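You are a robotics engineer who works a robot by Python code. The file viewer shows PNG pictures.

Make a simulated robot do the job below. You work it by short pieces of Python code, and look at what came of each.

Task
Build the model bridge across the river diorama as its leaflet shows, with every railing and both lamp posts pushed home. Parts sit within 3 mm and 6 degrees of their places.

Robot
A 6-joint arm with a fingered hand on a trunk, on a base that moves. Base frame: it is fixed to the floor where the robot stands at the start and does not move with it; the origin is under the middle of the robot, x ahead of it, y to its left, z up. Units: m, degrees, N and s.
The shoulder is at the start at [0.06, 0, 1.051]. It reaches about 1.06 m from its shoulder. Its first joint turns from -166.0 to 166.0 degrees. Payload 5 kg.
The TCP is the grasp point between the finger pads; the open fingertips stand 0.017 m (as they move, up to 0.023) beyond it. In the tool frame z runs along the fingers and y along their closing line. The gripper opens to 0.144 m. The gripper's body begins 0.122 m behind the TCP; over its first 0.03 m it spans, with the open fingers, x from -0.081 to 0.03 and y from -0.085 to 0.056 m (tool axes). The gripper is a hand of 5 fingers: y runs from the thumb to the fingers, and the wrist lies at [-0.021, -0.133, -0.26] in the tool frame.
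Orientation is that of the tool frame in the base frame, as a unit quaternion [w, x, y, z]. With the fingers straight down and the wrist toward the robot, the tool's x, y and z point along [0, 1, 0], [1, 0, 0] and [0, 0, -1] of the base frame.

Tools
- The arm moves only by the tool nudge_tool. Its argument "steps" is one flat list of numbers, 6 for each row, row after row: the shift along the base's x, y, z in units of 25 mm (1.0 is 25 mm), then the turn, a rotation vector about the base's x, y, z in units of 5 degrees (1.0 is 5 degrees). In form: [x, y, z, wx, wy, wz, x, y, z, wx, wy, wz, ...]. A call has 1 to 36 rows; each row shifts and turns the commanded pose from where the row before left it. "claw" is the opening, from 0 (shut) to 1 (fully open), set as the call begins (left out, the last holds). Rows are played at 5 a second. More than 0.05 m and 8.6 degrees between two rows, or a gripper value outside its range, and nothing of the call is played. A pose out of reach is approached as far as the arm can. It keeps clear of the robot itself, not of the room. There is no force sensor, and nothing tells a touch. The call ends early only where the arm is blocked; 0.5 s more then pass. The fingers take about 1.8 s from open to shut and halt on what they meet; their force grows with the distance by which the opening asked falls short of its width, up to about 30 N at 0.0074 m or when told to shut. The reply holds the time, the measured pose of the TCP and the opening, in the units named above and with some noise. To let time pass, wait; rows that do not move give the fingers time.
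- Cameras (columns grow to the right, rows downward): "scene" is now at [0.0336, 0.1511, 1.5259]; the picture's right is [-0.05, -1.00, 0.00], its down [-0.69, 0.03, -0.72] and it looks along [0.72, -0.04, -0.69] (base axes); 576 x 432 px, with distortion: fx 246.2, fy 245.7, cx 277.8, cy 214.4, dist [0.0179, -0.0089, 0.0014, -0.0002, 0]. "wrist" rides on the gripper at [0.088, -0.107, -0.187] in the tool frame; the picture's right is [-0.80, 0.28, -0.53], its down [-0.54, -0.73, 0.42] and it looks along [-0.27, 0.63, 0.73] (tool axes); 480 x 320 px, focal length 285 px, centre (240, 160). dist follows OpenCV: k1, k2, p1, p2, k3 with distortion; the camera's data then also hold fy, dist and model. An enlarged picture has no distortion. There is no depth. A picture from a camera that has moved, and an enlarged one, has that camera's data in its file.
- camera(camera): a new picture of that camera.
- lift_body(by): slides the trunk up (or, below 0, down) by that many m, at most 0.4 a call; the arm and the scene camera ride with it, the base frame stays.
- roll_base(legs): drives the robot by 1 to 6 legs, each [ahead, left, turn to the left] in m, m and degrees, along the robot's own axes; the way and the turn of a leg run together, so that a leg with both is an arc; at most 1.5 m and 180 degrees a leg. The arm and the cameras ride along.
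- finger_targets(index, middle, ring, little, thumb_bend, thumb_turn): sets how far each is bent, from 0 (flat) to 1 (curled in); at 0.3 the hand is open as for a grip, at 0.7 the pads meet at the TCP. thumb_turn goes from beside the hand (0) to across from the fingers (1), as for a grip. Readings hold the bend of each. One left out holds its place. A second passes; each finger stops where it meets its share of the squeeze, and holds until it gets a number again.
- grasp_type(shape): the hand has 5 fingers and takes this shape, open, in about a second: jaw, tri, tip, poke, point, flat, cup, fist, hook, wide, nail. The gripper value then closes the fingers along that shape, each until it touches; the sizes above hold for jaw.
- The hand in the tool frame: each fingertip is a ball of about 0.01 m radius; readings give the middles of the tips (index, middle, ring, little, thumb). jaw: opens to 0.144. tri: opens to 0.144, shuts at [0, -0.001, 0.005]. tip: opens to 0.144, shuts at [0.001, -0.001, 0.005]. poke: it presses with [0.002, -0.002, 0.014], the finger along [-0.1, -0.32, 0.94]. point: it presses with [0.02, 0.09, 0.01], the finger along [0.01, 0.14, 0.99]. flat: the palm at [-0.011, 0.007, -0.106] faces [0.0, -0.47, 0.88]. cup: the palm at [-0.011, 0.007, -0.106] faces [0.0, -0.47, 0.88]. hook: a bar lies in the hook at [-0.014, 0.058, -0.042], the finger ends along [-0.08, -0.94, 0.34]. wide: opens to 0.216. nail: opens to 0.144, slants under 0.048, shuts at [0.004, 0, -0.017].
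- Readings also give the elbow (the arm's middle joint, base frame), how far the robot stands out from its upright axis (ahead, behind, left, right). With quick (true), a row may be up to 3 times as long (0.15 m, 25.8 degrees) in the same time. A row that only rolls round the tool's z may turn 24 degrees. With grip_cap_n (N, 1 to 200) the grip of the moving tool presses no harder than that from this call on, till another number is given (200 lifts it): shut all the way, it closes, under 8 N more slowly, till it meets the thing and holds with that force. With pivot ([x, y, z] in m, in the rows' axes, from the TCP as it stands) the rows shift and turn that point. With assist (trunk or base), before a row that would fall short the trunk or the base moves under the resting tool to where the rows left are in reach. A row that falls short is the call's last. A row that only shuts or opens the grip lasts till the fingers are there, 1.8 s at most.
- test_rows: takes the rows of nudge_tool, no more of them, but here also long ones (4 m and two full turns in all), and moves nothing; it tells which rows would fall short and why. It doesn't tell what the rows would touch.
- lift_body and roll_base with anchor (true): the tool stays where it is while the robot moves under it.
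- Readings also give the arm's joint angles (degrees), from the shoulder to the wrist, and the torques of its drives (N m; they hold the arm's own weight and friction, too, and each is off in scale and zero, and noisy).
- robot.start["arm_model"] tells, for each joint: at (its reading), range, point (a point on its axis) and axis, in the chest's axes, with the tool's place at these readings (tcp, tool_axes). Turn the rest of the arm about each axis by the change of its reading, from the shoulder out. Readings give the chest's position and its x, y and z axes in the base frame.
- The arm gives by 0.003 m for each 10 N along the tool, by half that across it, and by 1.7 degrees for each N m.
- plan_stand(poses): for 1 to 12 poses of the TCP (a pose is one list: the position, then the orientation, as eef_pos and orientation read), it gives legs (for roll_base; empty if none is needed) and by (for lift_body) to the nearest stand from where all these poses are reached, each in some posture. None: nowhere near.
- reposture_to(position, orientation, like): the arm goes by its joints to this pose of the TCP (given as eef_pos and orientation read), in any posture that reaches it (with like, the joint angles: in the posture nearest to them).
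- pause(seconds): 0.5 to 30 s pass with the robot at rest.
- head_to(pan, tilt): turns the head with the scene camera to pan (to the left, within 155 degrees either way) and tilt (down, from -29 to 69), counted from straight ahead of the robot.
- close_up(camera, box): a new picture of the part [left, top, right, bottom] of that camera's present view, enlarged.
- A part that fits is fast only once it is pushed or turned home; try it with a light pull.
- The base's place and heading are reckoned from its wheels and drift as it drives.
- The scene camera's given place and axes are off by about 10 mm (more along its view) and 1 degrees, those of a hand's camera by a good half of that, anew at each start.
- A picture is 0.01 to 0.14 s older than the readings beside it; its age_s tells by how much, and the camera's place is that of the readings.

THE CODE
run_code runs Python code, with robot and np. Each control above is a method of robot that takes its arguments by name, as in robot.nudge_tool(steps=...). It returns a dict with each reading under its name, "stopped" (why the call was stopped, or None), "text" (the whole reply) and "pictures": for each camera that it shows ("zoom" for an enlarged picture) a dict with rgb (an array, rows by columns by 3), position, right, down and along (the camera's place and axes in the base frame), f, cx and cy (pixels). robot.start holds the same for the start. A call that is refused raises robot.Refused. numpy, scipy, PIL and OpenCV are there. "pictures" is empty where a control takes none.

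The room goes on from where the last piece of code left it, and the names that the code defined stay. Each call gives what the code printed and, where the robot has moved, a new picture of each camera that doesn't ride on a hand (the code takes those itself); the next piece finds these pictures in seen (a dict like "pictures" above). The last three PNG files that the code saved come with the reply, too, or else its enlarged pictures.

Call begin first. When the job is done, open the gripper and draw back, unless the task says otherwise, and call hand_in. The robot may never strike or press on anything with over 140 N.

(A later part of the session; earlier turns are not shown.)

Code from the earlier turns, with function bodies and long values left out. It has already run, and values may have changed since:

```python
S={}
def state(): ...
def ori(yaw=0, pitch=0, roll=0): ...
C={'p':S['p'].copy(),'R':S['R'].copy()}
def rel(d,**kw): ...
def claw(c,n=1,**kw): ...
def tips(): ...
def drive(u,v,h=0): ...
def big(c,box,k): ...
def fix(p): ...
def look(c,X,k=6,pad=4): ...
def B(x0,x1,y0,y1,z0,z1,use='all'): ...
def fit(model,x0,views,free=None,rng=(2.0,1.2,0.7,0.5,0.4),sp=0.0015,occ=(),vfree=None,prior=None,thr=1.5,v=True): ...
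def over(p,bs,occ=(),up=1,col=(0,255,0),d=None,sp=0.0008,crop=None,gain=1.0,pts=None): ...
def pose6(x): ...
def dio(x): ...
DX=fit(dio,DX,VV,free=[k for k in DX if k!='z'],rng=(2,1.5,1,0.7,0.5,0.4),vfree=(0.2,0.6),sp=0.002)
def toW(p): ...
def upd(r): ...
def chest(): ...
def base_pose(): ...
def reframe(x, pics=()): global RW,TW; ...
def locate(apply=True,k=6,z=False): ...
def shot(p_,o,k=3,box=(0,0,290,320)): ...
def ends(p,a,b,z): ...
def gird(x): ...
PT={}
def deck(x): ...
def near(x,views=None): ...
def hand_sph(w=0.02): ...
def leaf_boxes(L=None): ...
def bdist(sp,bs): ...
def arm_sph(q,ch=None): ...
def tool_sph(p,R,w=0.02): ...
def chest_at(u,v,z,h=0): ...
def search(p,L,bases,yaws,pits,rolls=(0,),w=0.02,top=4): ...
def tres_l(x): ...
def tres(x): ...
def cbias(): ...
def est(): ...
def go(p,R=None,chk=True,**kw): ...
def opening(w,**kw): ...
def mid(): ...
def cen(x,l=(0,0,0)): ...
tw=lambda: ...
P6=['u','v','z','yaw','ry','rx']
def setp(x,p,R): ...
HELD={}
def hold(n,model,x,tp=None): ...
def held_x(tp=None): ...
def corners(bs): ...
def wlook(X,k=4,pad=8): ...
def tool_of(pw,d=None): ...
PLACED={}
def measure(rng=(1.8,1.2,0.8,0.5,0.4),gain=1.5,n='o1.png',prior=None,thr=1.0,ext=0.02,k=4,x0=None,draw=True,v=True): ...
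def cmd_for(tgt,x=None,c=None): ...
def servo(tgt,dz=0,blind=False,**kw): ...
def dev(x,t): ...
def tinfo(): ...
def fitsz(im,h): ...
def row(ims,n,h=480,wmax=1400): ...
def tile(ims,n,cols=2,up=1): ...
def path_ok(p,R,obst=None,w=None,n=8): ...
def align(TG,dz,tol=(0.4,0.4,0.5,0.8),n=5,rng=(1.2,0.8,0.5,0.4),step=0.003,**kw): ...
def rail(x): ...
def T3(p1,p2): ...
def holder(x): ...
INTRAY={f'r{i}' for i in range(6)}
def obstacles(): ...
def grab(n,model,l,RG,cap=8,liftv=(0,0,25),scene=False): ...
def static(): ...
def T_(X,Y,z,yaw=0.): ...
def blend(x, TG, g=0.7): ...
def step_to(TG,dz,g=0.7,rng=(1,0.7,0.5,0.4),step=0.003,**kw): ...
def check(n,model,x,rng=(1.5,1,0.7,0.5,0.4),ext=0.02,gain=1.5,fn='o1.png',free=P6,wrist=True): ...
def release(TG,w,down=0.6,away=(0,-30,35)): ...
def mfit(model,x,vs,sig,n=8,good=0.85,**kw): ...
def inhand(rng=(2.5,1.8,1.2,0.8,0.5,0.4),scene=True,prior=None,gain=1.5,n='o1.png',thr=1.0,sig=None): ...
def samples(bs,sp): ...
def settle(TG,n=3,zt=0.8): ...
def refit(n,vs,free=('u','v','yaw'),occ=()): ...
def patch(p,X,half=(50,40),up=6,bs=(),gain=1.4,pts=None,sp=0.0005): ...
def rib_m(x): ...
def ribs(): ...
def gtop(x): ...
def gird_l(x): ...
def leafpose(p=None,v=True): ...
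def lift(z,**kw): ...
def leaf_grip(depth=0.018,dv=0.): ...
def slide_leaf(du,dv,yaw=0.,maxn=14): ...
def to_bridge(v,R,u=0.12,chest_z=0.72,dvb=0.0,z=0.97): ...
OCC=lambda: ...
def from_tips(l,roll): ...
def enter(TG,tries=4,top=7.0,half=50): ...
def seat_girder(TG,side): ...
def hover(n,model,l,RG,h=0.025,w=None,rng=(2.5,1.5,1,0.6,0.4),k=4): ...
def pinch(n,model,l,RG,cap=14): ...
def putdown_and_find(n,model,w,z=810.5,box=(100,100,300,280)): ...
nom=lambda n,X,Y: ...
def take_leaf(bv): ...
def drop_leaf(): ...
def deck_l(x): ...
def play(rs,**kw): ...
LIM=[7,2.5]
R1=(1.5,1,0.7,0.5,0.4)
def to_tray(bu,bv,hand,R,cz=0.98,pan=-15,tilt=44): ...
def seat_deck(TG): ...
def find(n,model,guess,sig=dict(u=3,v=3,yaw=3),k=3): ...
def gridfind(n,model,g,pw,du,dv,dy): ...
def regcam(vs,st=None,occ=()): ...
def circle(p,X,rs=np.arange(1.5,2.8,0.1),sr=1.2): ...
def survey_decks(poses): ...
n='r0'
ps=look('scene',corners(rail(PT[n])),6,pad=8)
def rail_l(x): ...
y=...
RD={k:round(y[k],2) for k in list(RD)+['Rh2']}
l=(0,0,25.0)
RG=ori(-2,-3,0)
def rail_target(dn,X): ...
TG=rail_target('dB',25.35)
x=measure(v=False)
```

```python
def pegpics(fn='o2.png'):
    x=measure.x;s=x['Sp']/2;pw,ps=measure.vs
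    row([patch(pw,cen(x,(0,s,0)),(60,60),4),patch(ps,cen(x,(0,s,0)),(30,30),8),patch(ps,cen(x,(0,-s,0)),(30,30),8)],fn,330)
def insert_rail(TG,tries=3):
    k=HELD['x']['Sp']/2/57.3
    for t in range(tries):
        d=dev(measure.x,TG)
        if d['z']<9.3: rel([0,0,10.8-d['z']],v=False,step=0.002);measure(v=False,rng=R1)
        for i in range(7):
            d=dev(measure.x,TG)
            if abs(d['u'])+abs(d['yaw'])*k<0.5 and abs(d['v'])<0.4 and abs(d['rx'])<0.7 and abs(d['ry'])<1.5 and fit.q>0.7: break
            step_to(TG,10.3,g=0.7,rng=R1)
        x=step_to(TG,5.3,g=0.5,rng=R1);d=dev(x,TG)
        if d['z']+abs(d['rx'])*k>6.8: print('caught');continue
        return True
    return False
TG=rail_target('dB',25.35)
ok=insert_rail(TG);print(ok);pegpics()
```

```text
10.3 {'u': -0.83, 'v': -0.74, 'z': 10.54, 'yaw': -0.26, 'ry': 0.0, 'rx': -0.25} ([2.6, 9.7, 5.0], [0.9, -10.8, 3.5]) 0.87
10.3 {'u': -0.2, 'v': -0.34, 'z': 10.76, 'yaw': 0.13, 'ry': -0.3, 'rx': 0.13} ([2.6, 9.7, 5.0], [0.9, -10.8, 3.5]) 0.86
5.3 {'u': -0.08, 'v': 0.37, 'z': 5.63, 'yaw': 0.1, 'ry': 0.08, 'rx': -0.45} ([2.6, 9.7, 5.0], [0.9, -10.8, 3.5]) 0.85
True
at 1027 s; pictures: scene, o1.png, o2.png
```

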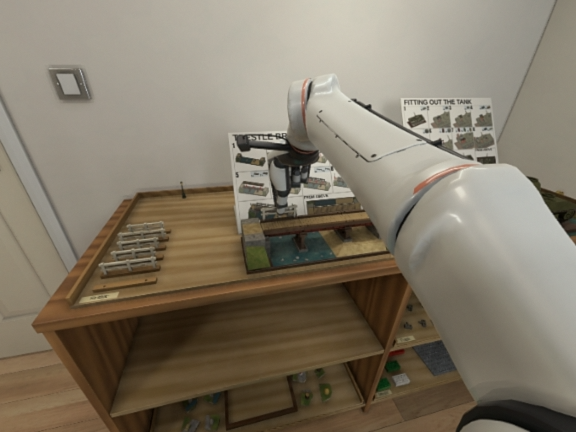

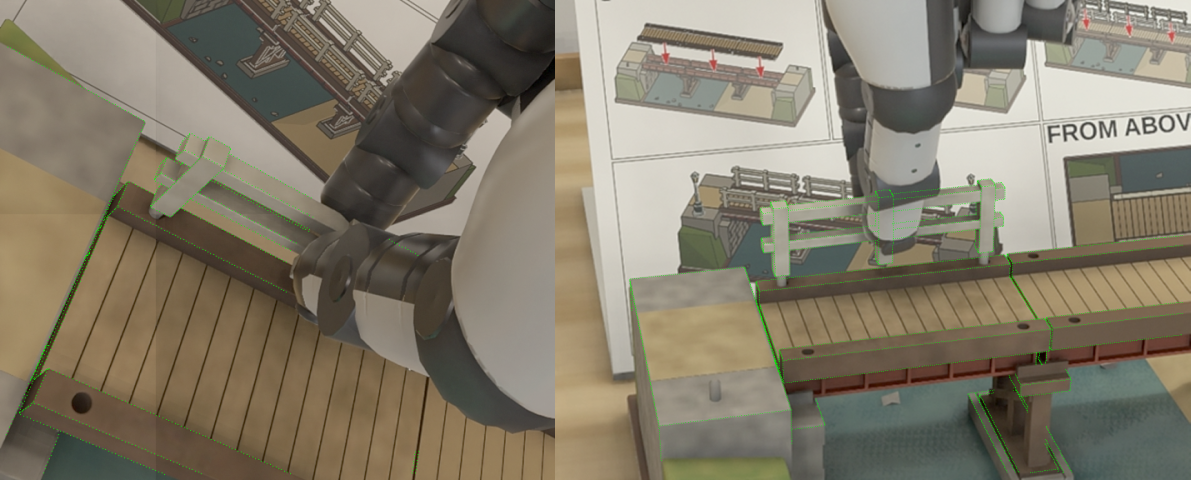

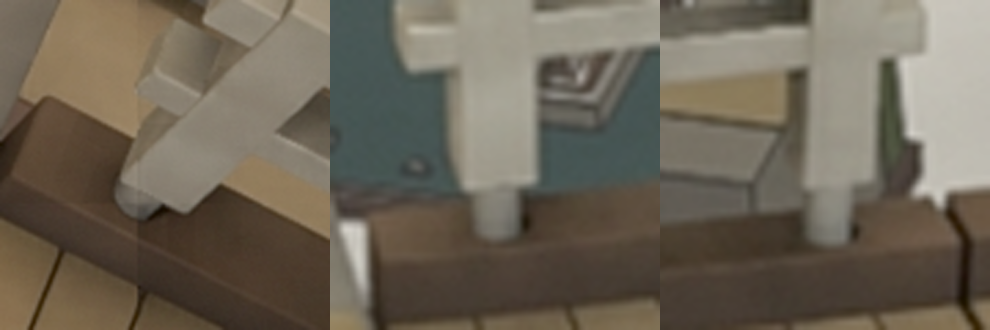

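```python
def push_steps(TG,steps):
    for dz in steps:
        r=rel([0,0,-dz],v=False,step=0.002);x=measure(v=False,rng=R1)
        print(dev(x,TG),'give',((tool_of(measure.vs[0])[0]-C['p'])*1000).round(1),'inhand',(HELD['p']*1000).round(1),r['joint torques'][1],r['joint torques'][3],round(fit.q,2))
print('give',((tool_of(measure.vs[0])[0]-C['p'])*1000).round(1),(HELD['p']*1000).round(1),S['r']['joint torques'])
push_steps(TG,[2,2,1.5,1]);pegpics()
```

```text
give [ 1.3 -1.3 -0.6] [ 1.3 -2.3 29.1] [-0.27, -21.27, 0.14, -16.45, 0.02, -2.67, 0.06]
{'u': 0.33, 'v': 0.6, 'z': 2.9, 'yaw': 0.22, 'ry': 0.4, 'rx': -0.12} give [ 1.7 -1.3 -1.3] inhand [ 1.5 -2.4 29.1] -21.18 -16.69 0.84
{'u': -0.17, 'v': 0.44, 'z': 1.21, 'yaw': 0.17, 'ry': -0.51, 'rx': 0.22} give [ 1.1 -1.6 -1.1] inhand [ 1.7 -2.2 29. ] -22.62 -16.5 0.83
{'u': 0.31, 'v': 0.58, 'z': 0.54, 'yaw': 0.27, 'ry': 0.35, 'rx': 0.09} give [ 1.4 -1.3 -0.1] inhand [ 1.5 -2.1 29.2] -21.24 -15.44 0.81
{'u': 0.27, 'v': 0.43, 'z': 0.5, 'yaw': 0.23, 'ry': 0.39, 'rx': 0.08} give [ 1.5 -1.6  0.6] inhand [ 1.6 -2.2 28.9] -19.09 -15.09 0.82
at 1029 s; pictures: scene, o1.png, o2.png
```

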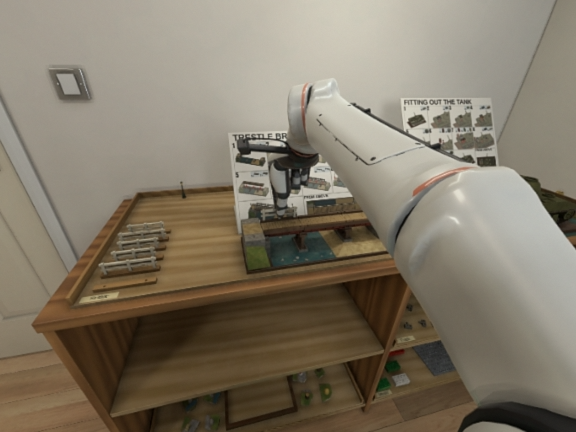

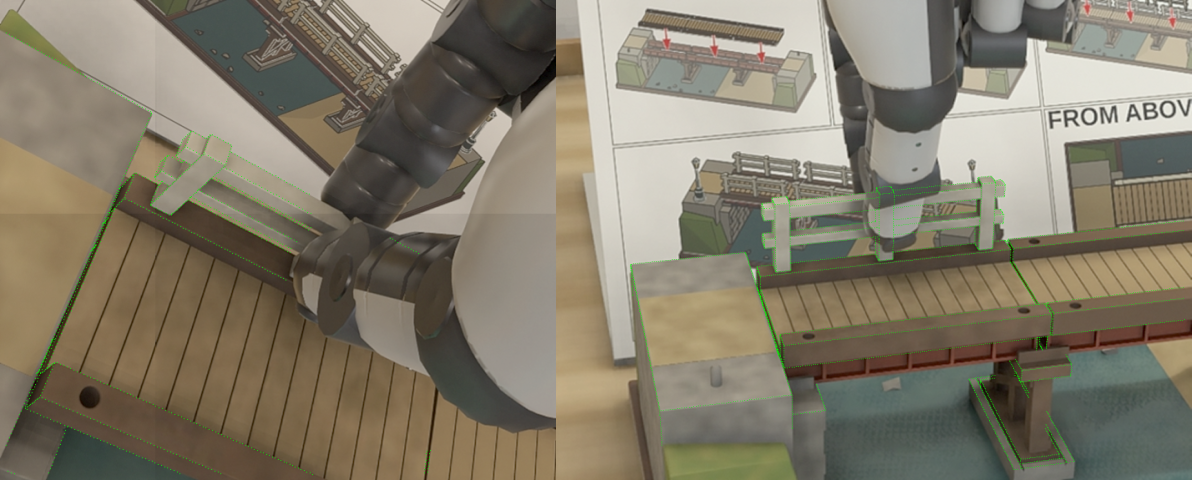

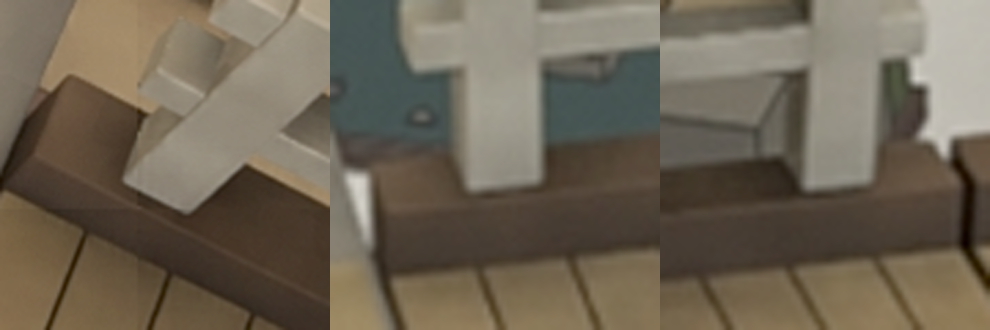

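```python
push_steps(TG,[1,1,1,1]);pegpics()
```

```text
{'u': -0.2, 'v': 0.51, 'z': 0.75, 'yaw': 0.29, 'ry': 0.45, 'rx': 0.09} give [ 1.7 -1.8  0.6] inhand [ 1.8 -2.8 27.7] -18.58 -14.09 0.75
{'u': -0.17, 'v': 0.47, 'z': 0.72, 'yaw': 0.24, 'ry': 0.36, 'rx': 0.05} give [ 1.7 -1.8  1.6] inhand [ 1.8 -2.8 27.7] -18.03 -14.14 0.77
{'u': -0.3, 'v': 0.65, 'z': 0.76, 'yaw': 0.26, 'ry': 0.48, 'rx': 0.04} give [ 1.7 -1.6  2.3] inhand [ 1.8 -2.8 27.3] -16.38 -13.52 0.75
{'u': -0.88, 'v': 0.74, 'z': 1.33, 'yaw': 0.33, 'ry': 0.24, 'rx': 0.11} give [ 1.3 -1.7  3.1] inhand [ 2.  -3.  26.5] -16.59 -12.1 0.75
at 1031 s; pictures: scene, o1.png, o2.png
```

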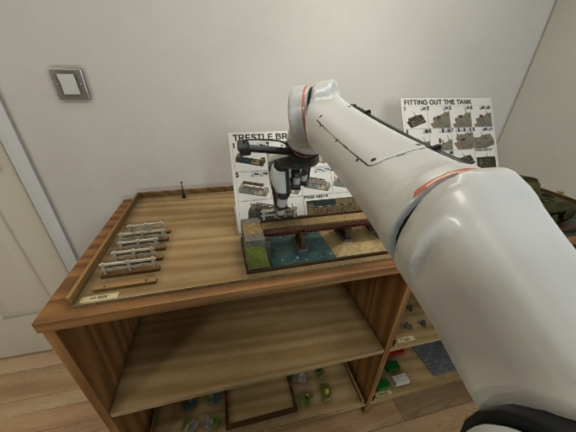

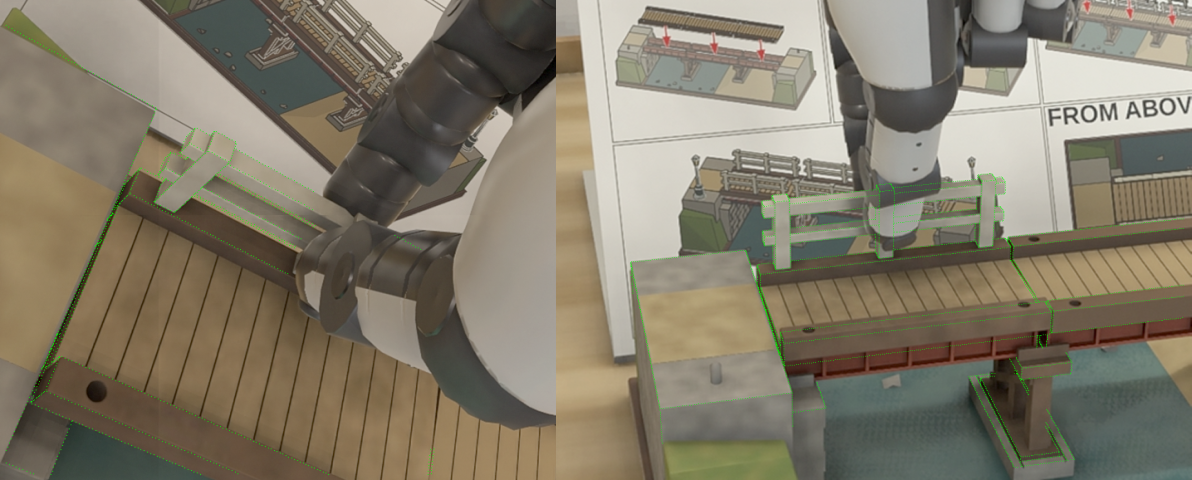

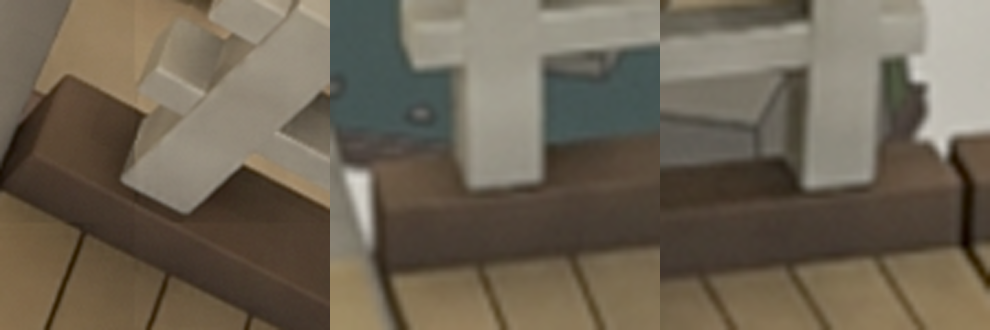

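```python
rel([0,0,4.2],v=False,step=0.002);x=measure(v=False,rng=R1);print(dev(x,TG),'give',((tool_of(measure.vs[0])[0]-C['p'])*1000).round(1));pegpics('o0.png')
rel([0,0,2.5],v=False,step=0.001);x=measure(v=False,rng=R1);print(dev(x,TG),'give',((tool_of(measure.vs[0])[0]-C['p'])*1000).round(1));pegpics()
```

```text
{'u': 0.21, 'v': 0.38, 'z': 0.78, 'yaw': 0.03, 'ry': -1.19, 'rx': -0.04} give [ 1.2 -1.6  0.3]
{'u': 0.4, 'v': 0.51, 'z': 0.8, 'yaw': 0.13, 'ry': -0.8, 'rx': 0.02} give [ 1.5 -1.5 -1.8]
at 1032 s; pictures: scene, o0.png, o1.png, o2.png
```

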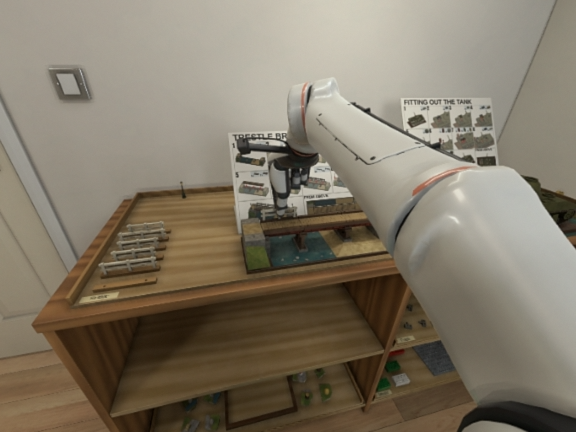

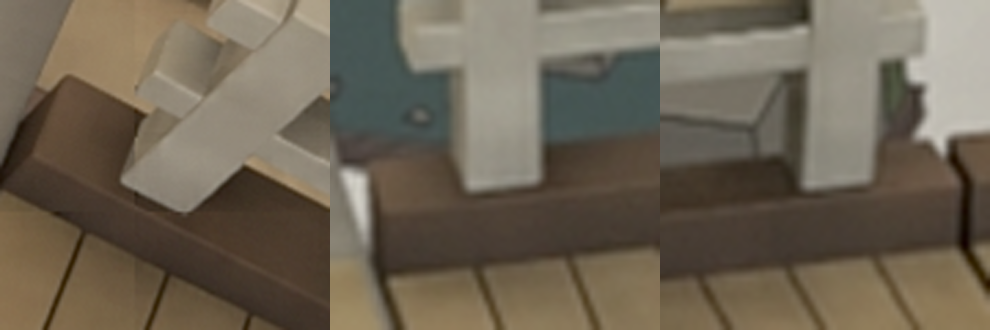

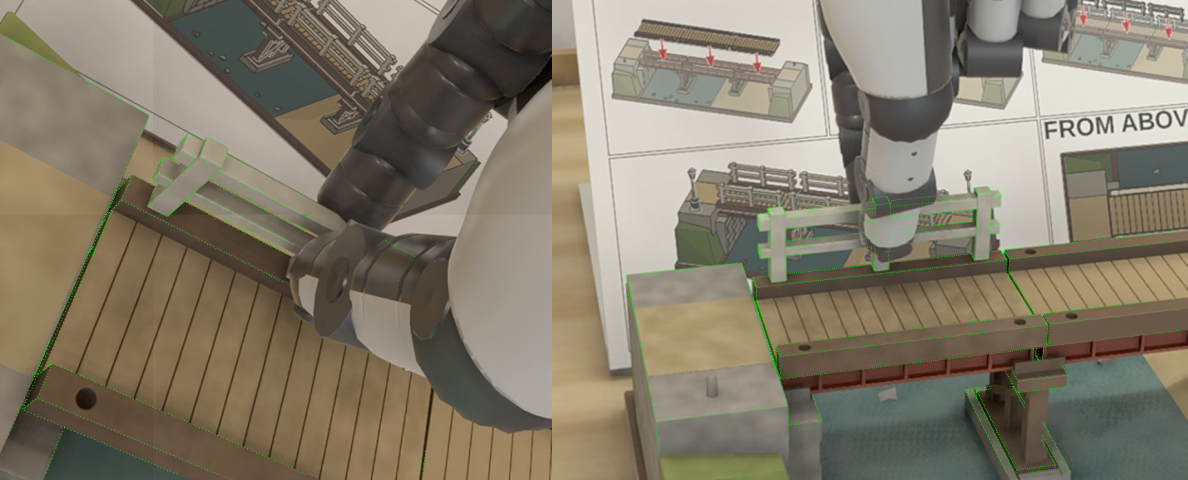

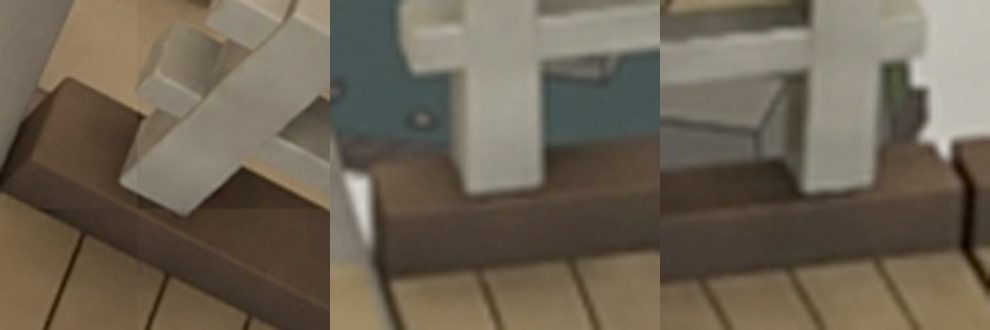

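```python
r=rel([0,0,2.0],v=False,step=0.001);x=measure(v=False,rng=R1);print(dev(x,TG),'give',((tool_of(measure.vs[0])[0]-C['p'])*1000).round(1),(HELD['p']*1000).round(1),r['joint torques']);pegpics()
```

```text
{'u': 0.2, 'v': 0.47, 'z': 3.57, 'yaw': 0.16, 'ry': -0.04, 'rx': 0.25} give [ 1.5 -1.6 -1. ] [ 1.6 -2.2 29. ] [-0.15, -21.19, 0.49, -17.15, -0.01, -2.66, 0.13]
at 1033 s; pictures: scene, o1.png, o2.png
```

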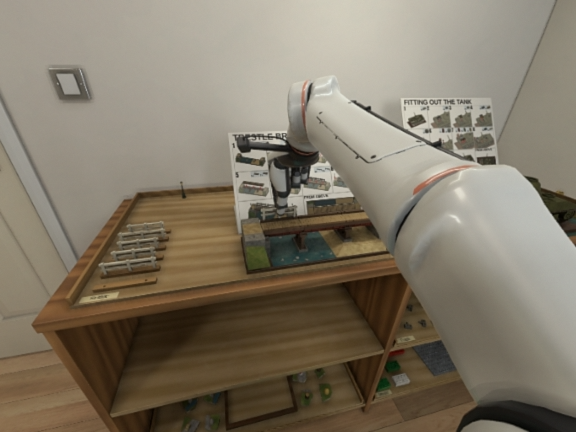

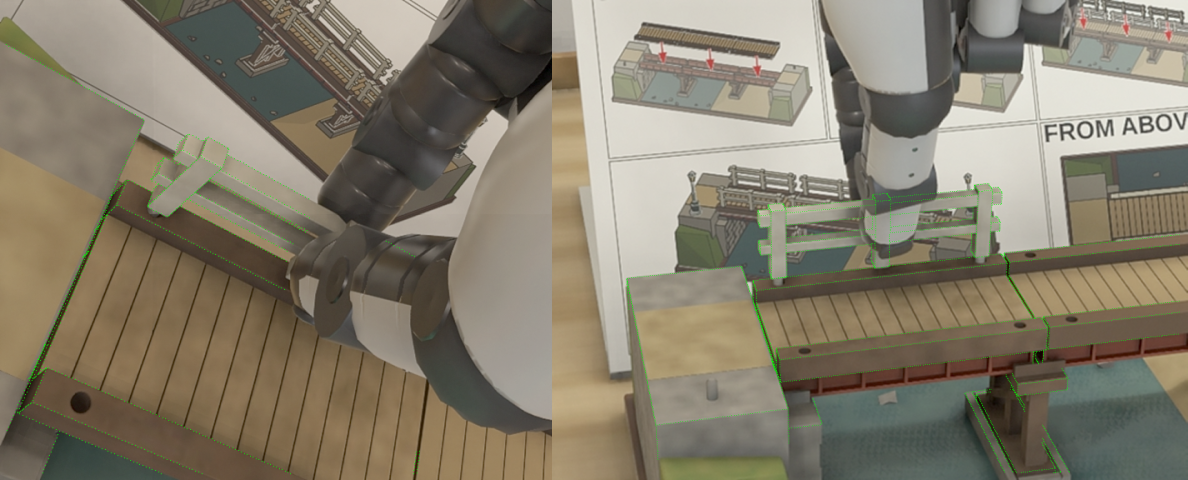

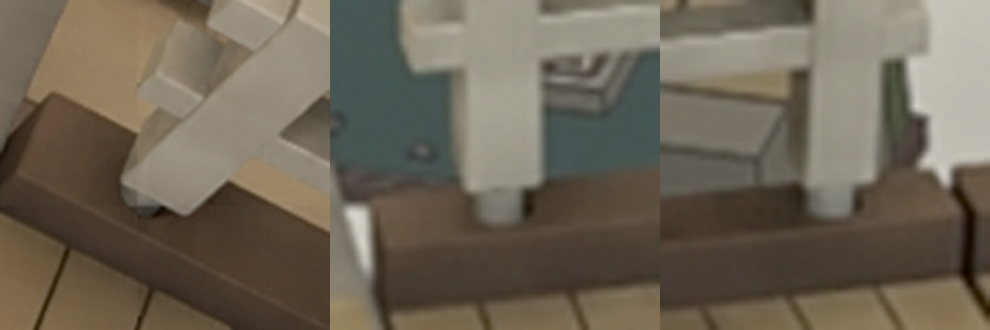

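```python
def joint_fit(dn,vs,x,rng=(1.2,0.8,0.5,0.4)):
    # deck and railing together, each with six freedoms; returns the railing's pose in the deck's frame
    st=dio(DX)+ribs()+[b for k,(m,y) in PLACED.items() if k not in(dn,HELD.get('n')) for b in m(y)];d0=dict(dict(rx=0.,ry=0.),**PT[dn])
    sp_=lambda y:(dict(d0,**{k:y['d'+k] for k in P6}),dict(x,**{k:y[k] for k in P6}))
    y0=dict({k:x[k] for k in P6},**{'d'+k:d0[k] for k in P6})
    y=fit(lambda y:st+deck(sp_(y)[0])+rail(sp_(y)[1]),y0,list(vs),rng=rng,vfree=(0.25,0.6),thr=1.0,sp=0.001,prior={k:1.5 for k in y0},v=False)
    D_,X_=sp_(y);pd,Rd=pose6(D_);pr,Rr=pose6(X_);ends_=[(Rd.T@(pr+Rr@[0,s*x['Sp']/2000,0]-pd)*1000-[0,0,15.5]).round(2) for s in(1,-1)]
    return ends_,dev(D_,PT[dn])
def push_steps(TG,dn,steps,inw=0.):
    for dz in steps:
        r=rel([inw*dz,0,-dz],v=False,step=0.002);x=measure(v=False,rng=R1);e,dd=joint_fit(dn,measure.vs,x)
        print('feet',e[0],e[1],'deck z,ry',dd['z'],dd['ry'],'give',((tool_of(measure.vs[0])[0]-C['p'])*1000).round(1),'J2,4',r['joint torques'][1],r['joint torques'][3])
r=claw(0,grip_cap_n=30);print(r['grip_width'],tinfo())
push_steps(TG,'dB',[1.5,1.5]);push_steps(TG,'dB',[1.5,1.5,1.5,1.5,1.2],inw=-0.25);pegpics()
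```

```text
0.0031 ([2.6, 9.7, 5.0], [0.9, -10.8, 3.5], array([-179.6,   -5.9,   87. ]))
feet [25.59 40.59  1.78] [ 25.75 -41.41   1.38] deck z,ry 0.39 -0.17 give [ 1.1 -2.  -1. ] J2,4 -22.44 -16.52
feet [25.03 41.03  0.71] [ 25.51 -40.97   0.46] deck z,ry 0.39 -0.11 give [ 0.6 -1.5 -0.7] J2,4 -21.29 -16.07
feet [25.13 41.11  0.64] [ 25.63 -40.89   0.39] deck z,ry 0.63 0.36 give [ 1.  -1.3  0.6] J2,4 -18.8 -15.28
feet [24.99 41.07  0.71] [ 25.4  -40.93   0.45] deck z,ry 0.23 -0.09 give [ 1.1 -1.5  1.7] J2,4 -19.14 -14.08
feet [24.97 41.07  0.77] [ 25.29 -40.93   0.54] deck z,ry 0.36 0.14 give [ 1.5 -1.5  3.2] J2,4 -17.66 -13.22
feet [24.95 41.16  0.81] [ 25.24 -40.84   0.56] deck z,ry 0.26 0.15 give [ 1.7 -1.3  4.2] J2,4 -14.82 -11.25
feet [24.83 41.09  0.92] [ 25.03 -40.91   0.7 ] deck z,ry 0.21 0.15 give [ 1.5 -1.6  5. ] J2,4 -14.09 -10.01
at 1037 s; pictures: scene, o1.png, o2.png
```

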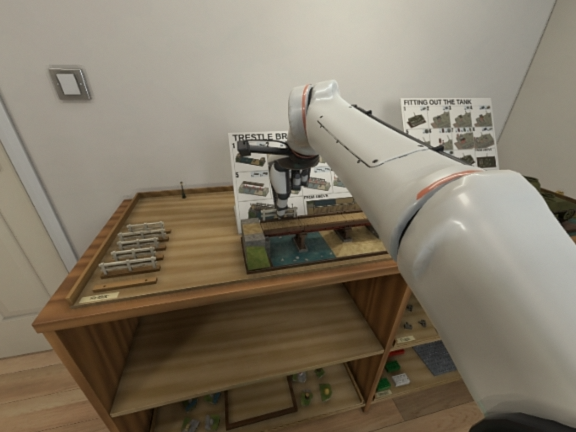

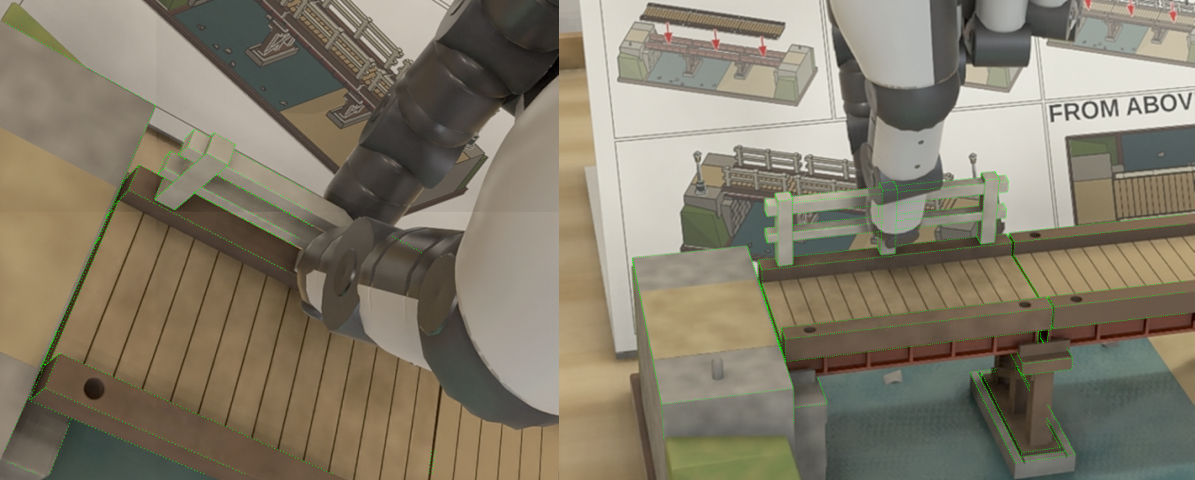

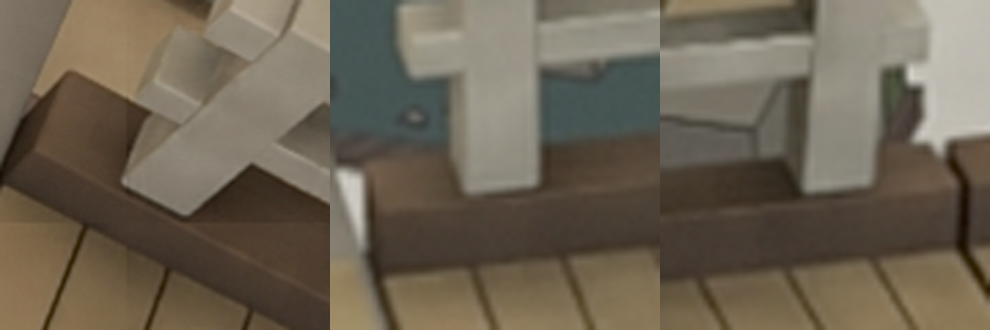

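```python
push_steps(TG,'dB',[-3.6,-3.6],inw=-0.25);push_steps(TG,'dB',[-1.2,-1.2]);pegpics()
```

```text
feet [24.95 41.13  0.78] [ 25.37 -40.87   0.5 ] deck z,ry 0.31 0.09 give [ 1.1 -1.3  2.3] J2,4 -18.05 -14.95
feet [25.07 41.27  0.76] [ 25.54 -40.73   0.48] deck z,ry 0.36 -0.14 give [ 0.5 -1.2 -0.8] J2,4 -21.03 -16.13
feet [25.57 40.72  2.3 ] [ 25.62 -41.28   1.75] deck z,ry 0.37 -0.2 give [ 0.7 -1.8 -0.4] J2,4 -20.97 -16.67
feet [25.79 40.81  2.15] [ 25.9  -41.19   1.88] deck z,ry 0.6 -0.57 give [ 0.7 -1.4 -0.7] J2,4 -21.1 -16.73
at 1039 s; pictures: scene, o1.png, o2.png
```

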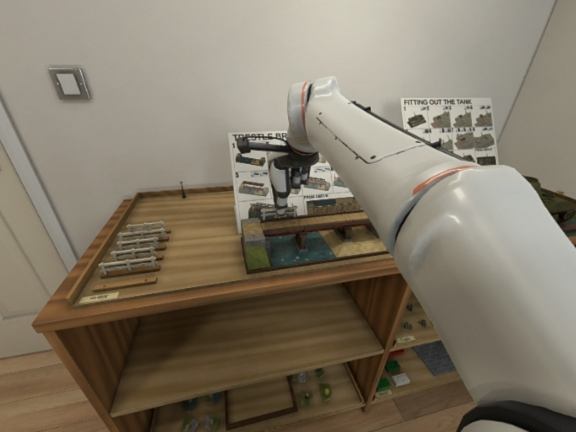

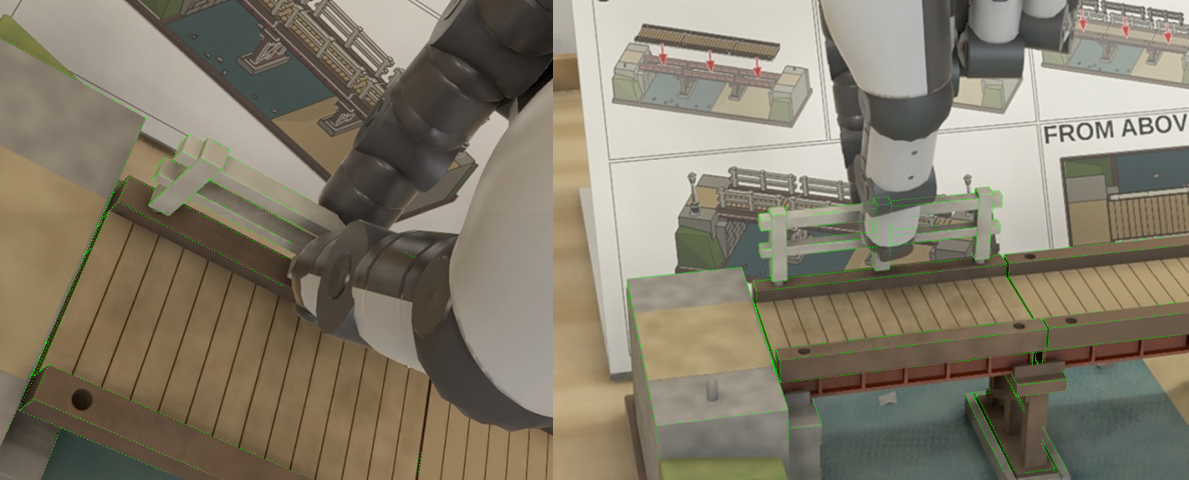

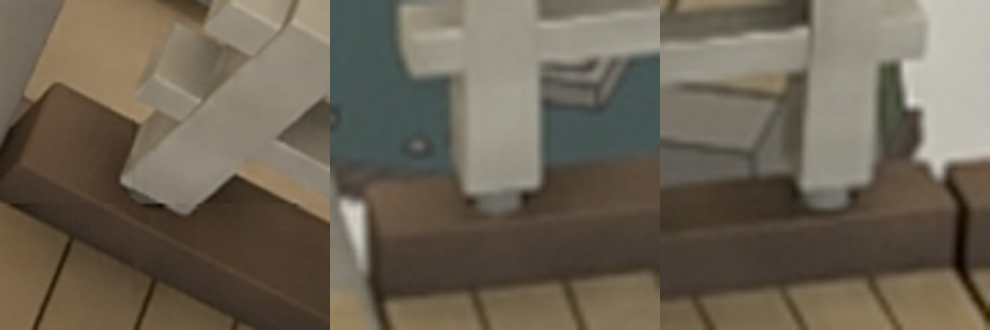

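```python
rel([0,0,-2.2],v=False,step=0.002);opening(0.014,grip_cap_n=14);state();rel([0,0,10],v=False,step=0.003);rel([0,0,25],v=False,step=0.006)
PT['r0']=dict(PT['r0'],**dict(TG,z=TG['z']+0.5));PLACED['r0']=(rail,PT['r0'])
upd(robot.grasp_type(shape='poke'));state();state();print(tips()[0],S['r']['bend'])
RP=ori(0,-15,0);tipc=tips()[0]
def look_rail(n,dn,fn='o1.png',draw=True):
    x=dict(dict(rx=0.,ry=0.),**PT[n]);cs=corners(rail(x)+deck(PT[dn]));pw=wlook(cs,4);ps=look('scene',np.r_[cs+[0,0.04,0],cs-[0,0.04,0.02]]);regcam([pw,ps]);HELD['n']=n
    e,dd=joint_fit(dn,[pw,ps],x);s=x['Sp']/2
    if draw: row([patch(pw,cen(x,(0,s,12)),(110,110),2),patch(ps,cen(x,(0,s,15)),(45,55),4),patch(ps,cen(x,(0,-s,15)),(45,55),4)],fn,400)
    look_rail.vs=(pw,ps);return e,dd,((tool_of(pw)[0]-C['p'])*1000).round(1)
top=cen(PT['r0'],(0,41,29.4))
go(top+[0,0,0.010+0.015]-RP@tipc,RP,v=False,step=0.006,astep=3);go(top+[0,0,0.010+0.004]-RP@tipc,RP,v=False,step=0.003)
print(look_rail('r0','dB'));pw,ps=look_rail.vs
print('tip vs post top',((tool_of(pw)[0]+tool_of(pw)[1]@tips()[0]-top)*1000).round(1),tips()[0])
```

```text
[0.0032 0.0011 0.0045] [0.71, 0.93, 0.95, 0.96, 1.0, 1.0]
([array([25.37, 40.68,  0.55]), array([ 24.97, -41.32,   0.43])], {'u': 0.13, 'v': 0.16, 'z': 0.06, 'yaw': 0.27, 'ry': -0.17, 'rx': -0.09}, array([ 0.7, -0.6, -0.1]))
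tip vs post top [ 0.4  0.2 13.4] [0.0032 0.0011 0.0045]
at 1050 s; pictures: scene, o1.png
```

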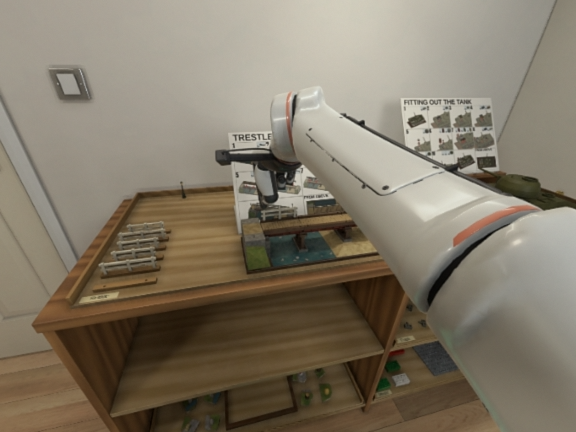

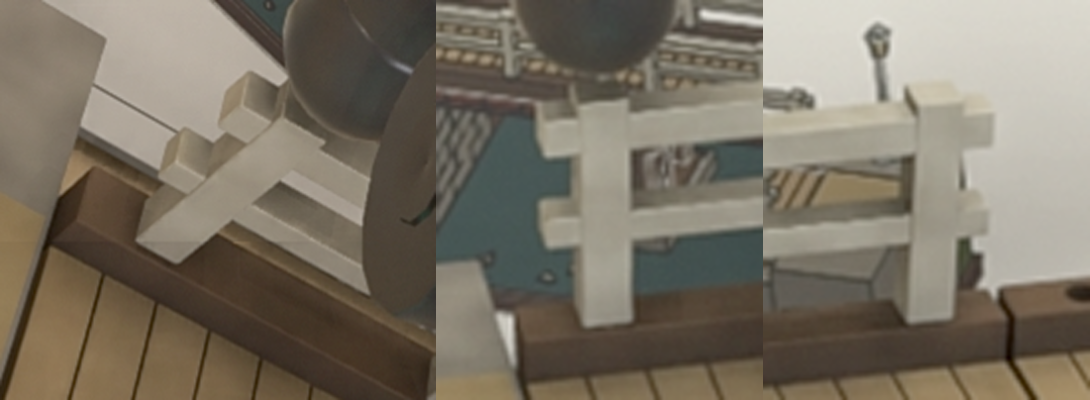

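```python
import inspect
print(look_rail('r0','dB'))
for dz in (2,1.5,1.5,1.5):
    r=rel([-0.1*dz,0,-dz],v=False,step=0.002); print(look_rail('r0','dB'), r['joint torques'], r['bend'][0], r['fingertips'][0])
```

```text
([array([25.37, 40.68,  0.56]), array([ 24.96, -41.32,   0.44])], {'u': 0.11, 'v': 0.16, 'z': 0.07, 'yaw': 0.27, 'ry': -0.16, 'rx': -0.08}, array([ 0.7, -0.6, -0.1]))
([array([25.41, 40.66,  0.58]), array([ 25.06, -41.34,   0.39])], {'u': 0.14, 'v': 0.16, 'z': 0.05, 'yaw': 0.27, 'ry': -0.16, 'rx': -0.1}, array([ 0.6, -0.8, -0.2])) [0.62, -18.64, 0.25, -17.45, -0.1, -3.07, 0.0] 0.71 [0.0032, 0.0011, 0.0045]
([array([25.38, 40.67,  0.57]), array([ 24.99, -41.33,   0.43])], {'u': 0.15, 'v': 0.14, 'z': 0.19, 'yaw': 0.27, 'ry': -0.1, 'rx': -0.09}, array([ 0.9, -1.5,  0.2])) [1.15, -18.6, 0.34, -16.73, -0.07, -2.96, 0.01] 0.71 [0.0032, 0.0011, 0.0045]
([array([25.28, 40.7 ,  0.52]), array([ 24.97, -41.29,   0.61])], {'u': 0.11, 'v': 0.23, 'z': 0.26, 'yaw': 0.31, 'ry': -0.07, 'rx': -0.06}, array([ 0.5, -0.9,  1.2])) [0.28, -17.27, -0.15, -15.75, -0.08, -2.7, 0.02] 0.71 [0.0032, 0.0011, 0.0045]
([array([25.33, 40.71,  0.36]), array([ 25.09, -41.29,   0.57])], {'u': -0.11, 'v': 0.34, 'z': 0.6, 'yaw': 0.3, 'ry': 0.24, 'rx': -0.07}, array([ 0.6, -0.6,  1.9])) [0.25, -15.86, 0.58, -14.26, -0.04, -2.39, 0.05] 0.71 [0.0032, 0.0011, 0.0045]
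at 1052 s; pictures: scene, o1.png
```

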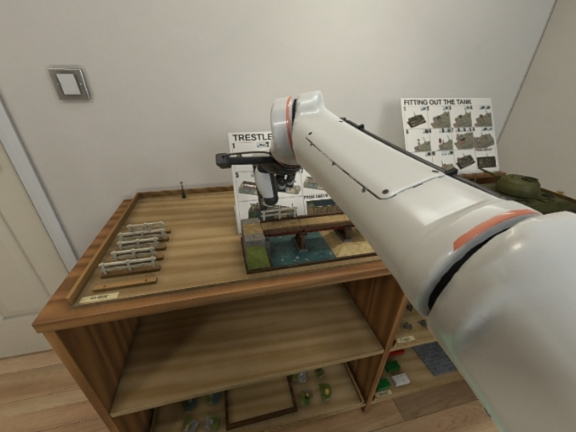

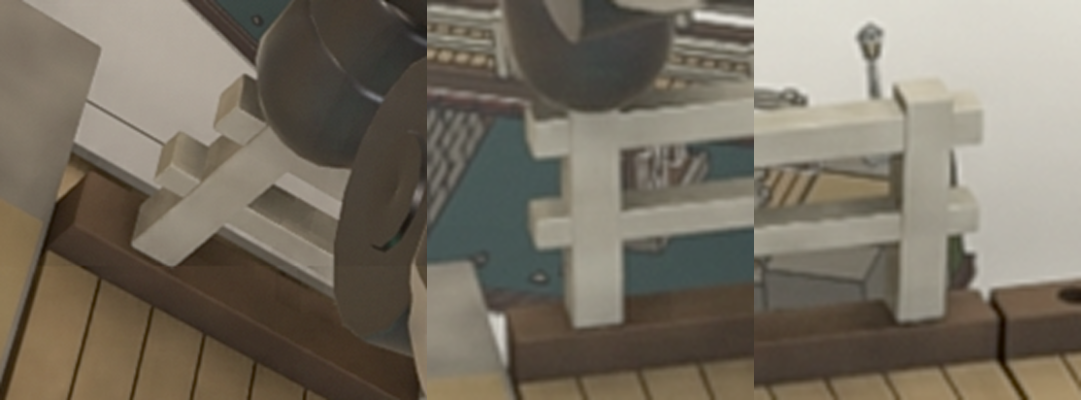

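```python
LIM[0]=14
for dz in (1.5,1.5):
    r=rel([-0.2*dz,0,-dz],v=False,step=0.002); print(look_rail('r0','dB'), r['joint torques'], r['bend'][0], r['fingertips'][0])
```

```text
([array([25.27, 40.67,  0.12]), array([ 25.09, -41.33,   0.07])], {'u': -0.2, 'v': 0.39, 'z': 0.85, 'yaw': 0.35, 'ry': 0.06, 'rx': -0.04}, array([ 0.8, -0.9,  3.3])) [0.17, -14.64, 0.75, -13.13, -0.15, -1.87, -0.1] 0.71 [0.0032, 0.0011, 0.0045]
([array([24.59, 40.84,  0.82]), array([ 24.35, -41.16,   0.85])], {'u': 0.07, 'v': 0.25, 'z': 0.47, 'yaw': 0.31, 'ry': 0.13, 'rx': -0.08}, array([ 0.3, -1.7,  3.3])) [0.91, -11.99, 0.28, -12.76, -0.23, -1.21, -0.1] 0.71 [0.0024, 0.0002, 0.0035]
at 1053 s; pictures: scene, o1.png
```

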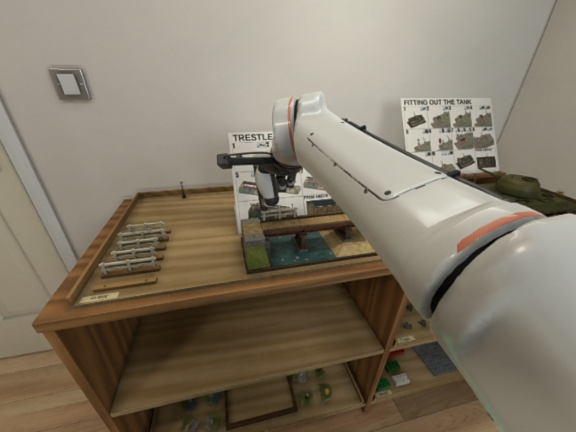

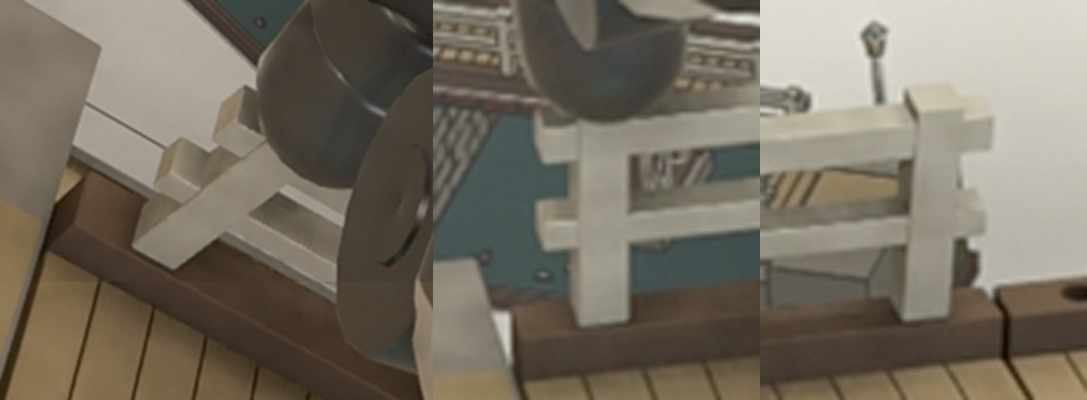

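```python
for dz in (3,3,5):
    r=rel([0.12*dz,0,dz],v=False,step=0.002); print(look_rail('r0','dB'), r['joint torques'], r['bend'][0], r['fingertips'][0])
import os; print([f for f in os.listdir('.') if f.endswith('png')])
```

```text
([array([25.37, 40.66,  0.34]), array([ 25.32, -41.34,   0.22])], {'u': -0.42, 'v': 0.34, 'z': 0.77, 'yaw': 0.31, 'ry': 0.52, 'rx': -0.1}, array([-0.4, -0.7,  2.2])) [0.21, -14.79, -0.03, -14.21, -0.09, -2.16, 0.0] 0.71 [0.0031, 0.0018, 0.0052]
([array([25.24, 40.73,  0.65]), array([ 25.  , -41.27,   0.53])], {'u': -0.08, 'v': 0.31, 'z': 0.41, 'yaw': 0.39, 'ry': -0.19, 'rx': -0.04}, array([ 0.4, -1.2,  0.2])) [1.26, -18.49, 0.48, -16.75, -0.02, -2.94, 0.0] 0.71 [0.0026, -0.0009, 0.0049]
([array([25.54, 40.59,  0.47]), array([ 25.26, -41.4 ,   0.4 ])], {'u': -0.01, 'v': 0.22, 'z': 0.11, 'yaw': 0.38, 'ry': -0.19, 'rx': -0.09}, array([ 0.8, -1.1,  0.3])) [-0.39, -17.09, 0.24, -16.78, -0.19, -3.08, -0.02] 0.71 [0.0026, 0.0007, 0.0043]
['w2.png', 'o0.png', 's.png', 'w.png', 'z0.png', 'z1.png', 'o1.png', 'o2.png', 'z2.png', 'w3.png', 'w1.png']
at 1057 s; pictures: scene, o1.png
```

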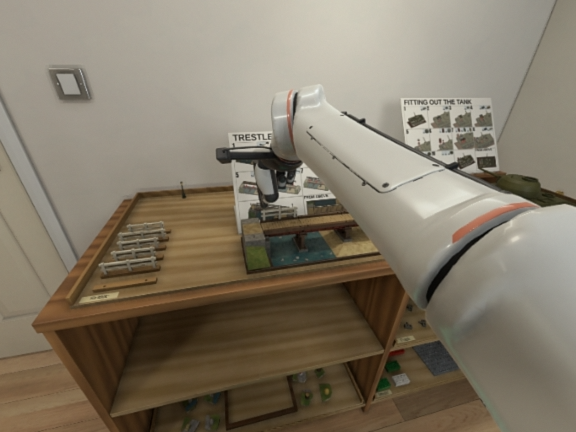

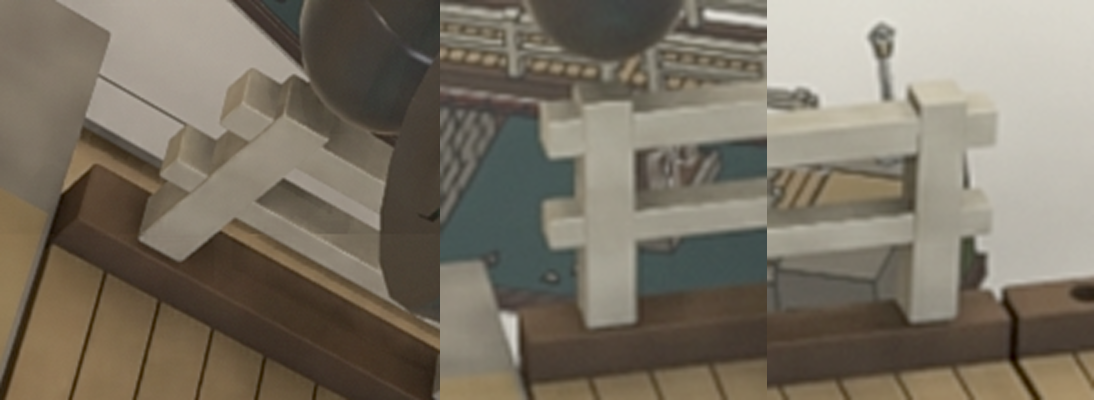

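```python
rel([0,0,20],v=False,step=0.005)
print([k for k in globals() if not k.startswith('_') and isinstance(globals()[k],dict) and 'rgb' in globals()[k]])
p=big('scene',[232,130,380,240],6)
from PIL import Image
Image.fromarray(p['rgb']).save('o1.png');print(p['rgb'].shape)
```

```text
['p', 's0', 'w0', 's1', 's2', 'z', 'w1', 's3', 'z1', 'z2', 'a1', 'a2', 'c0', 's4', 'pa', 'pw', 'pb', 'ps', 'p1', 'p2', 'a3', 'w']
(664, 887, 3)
at 1058 s; pictures: scene, o1.png
```

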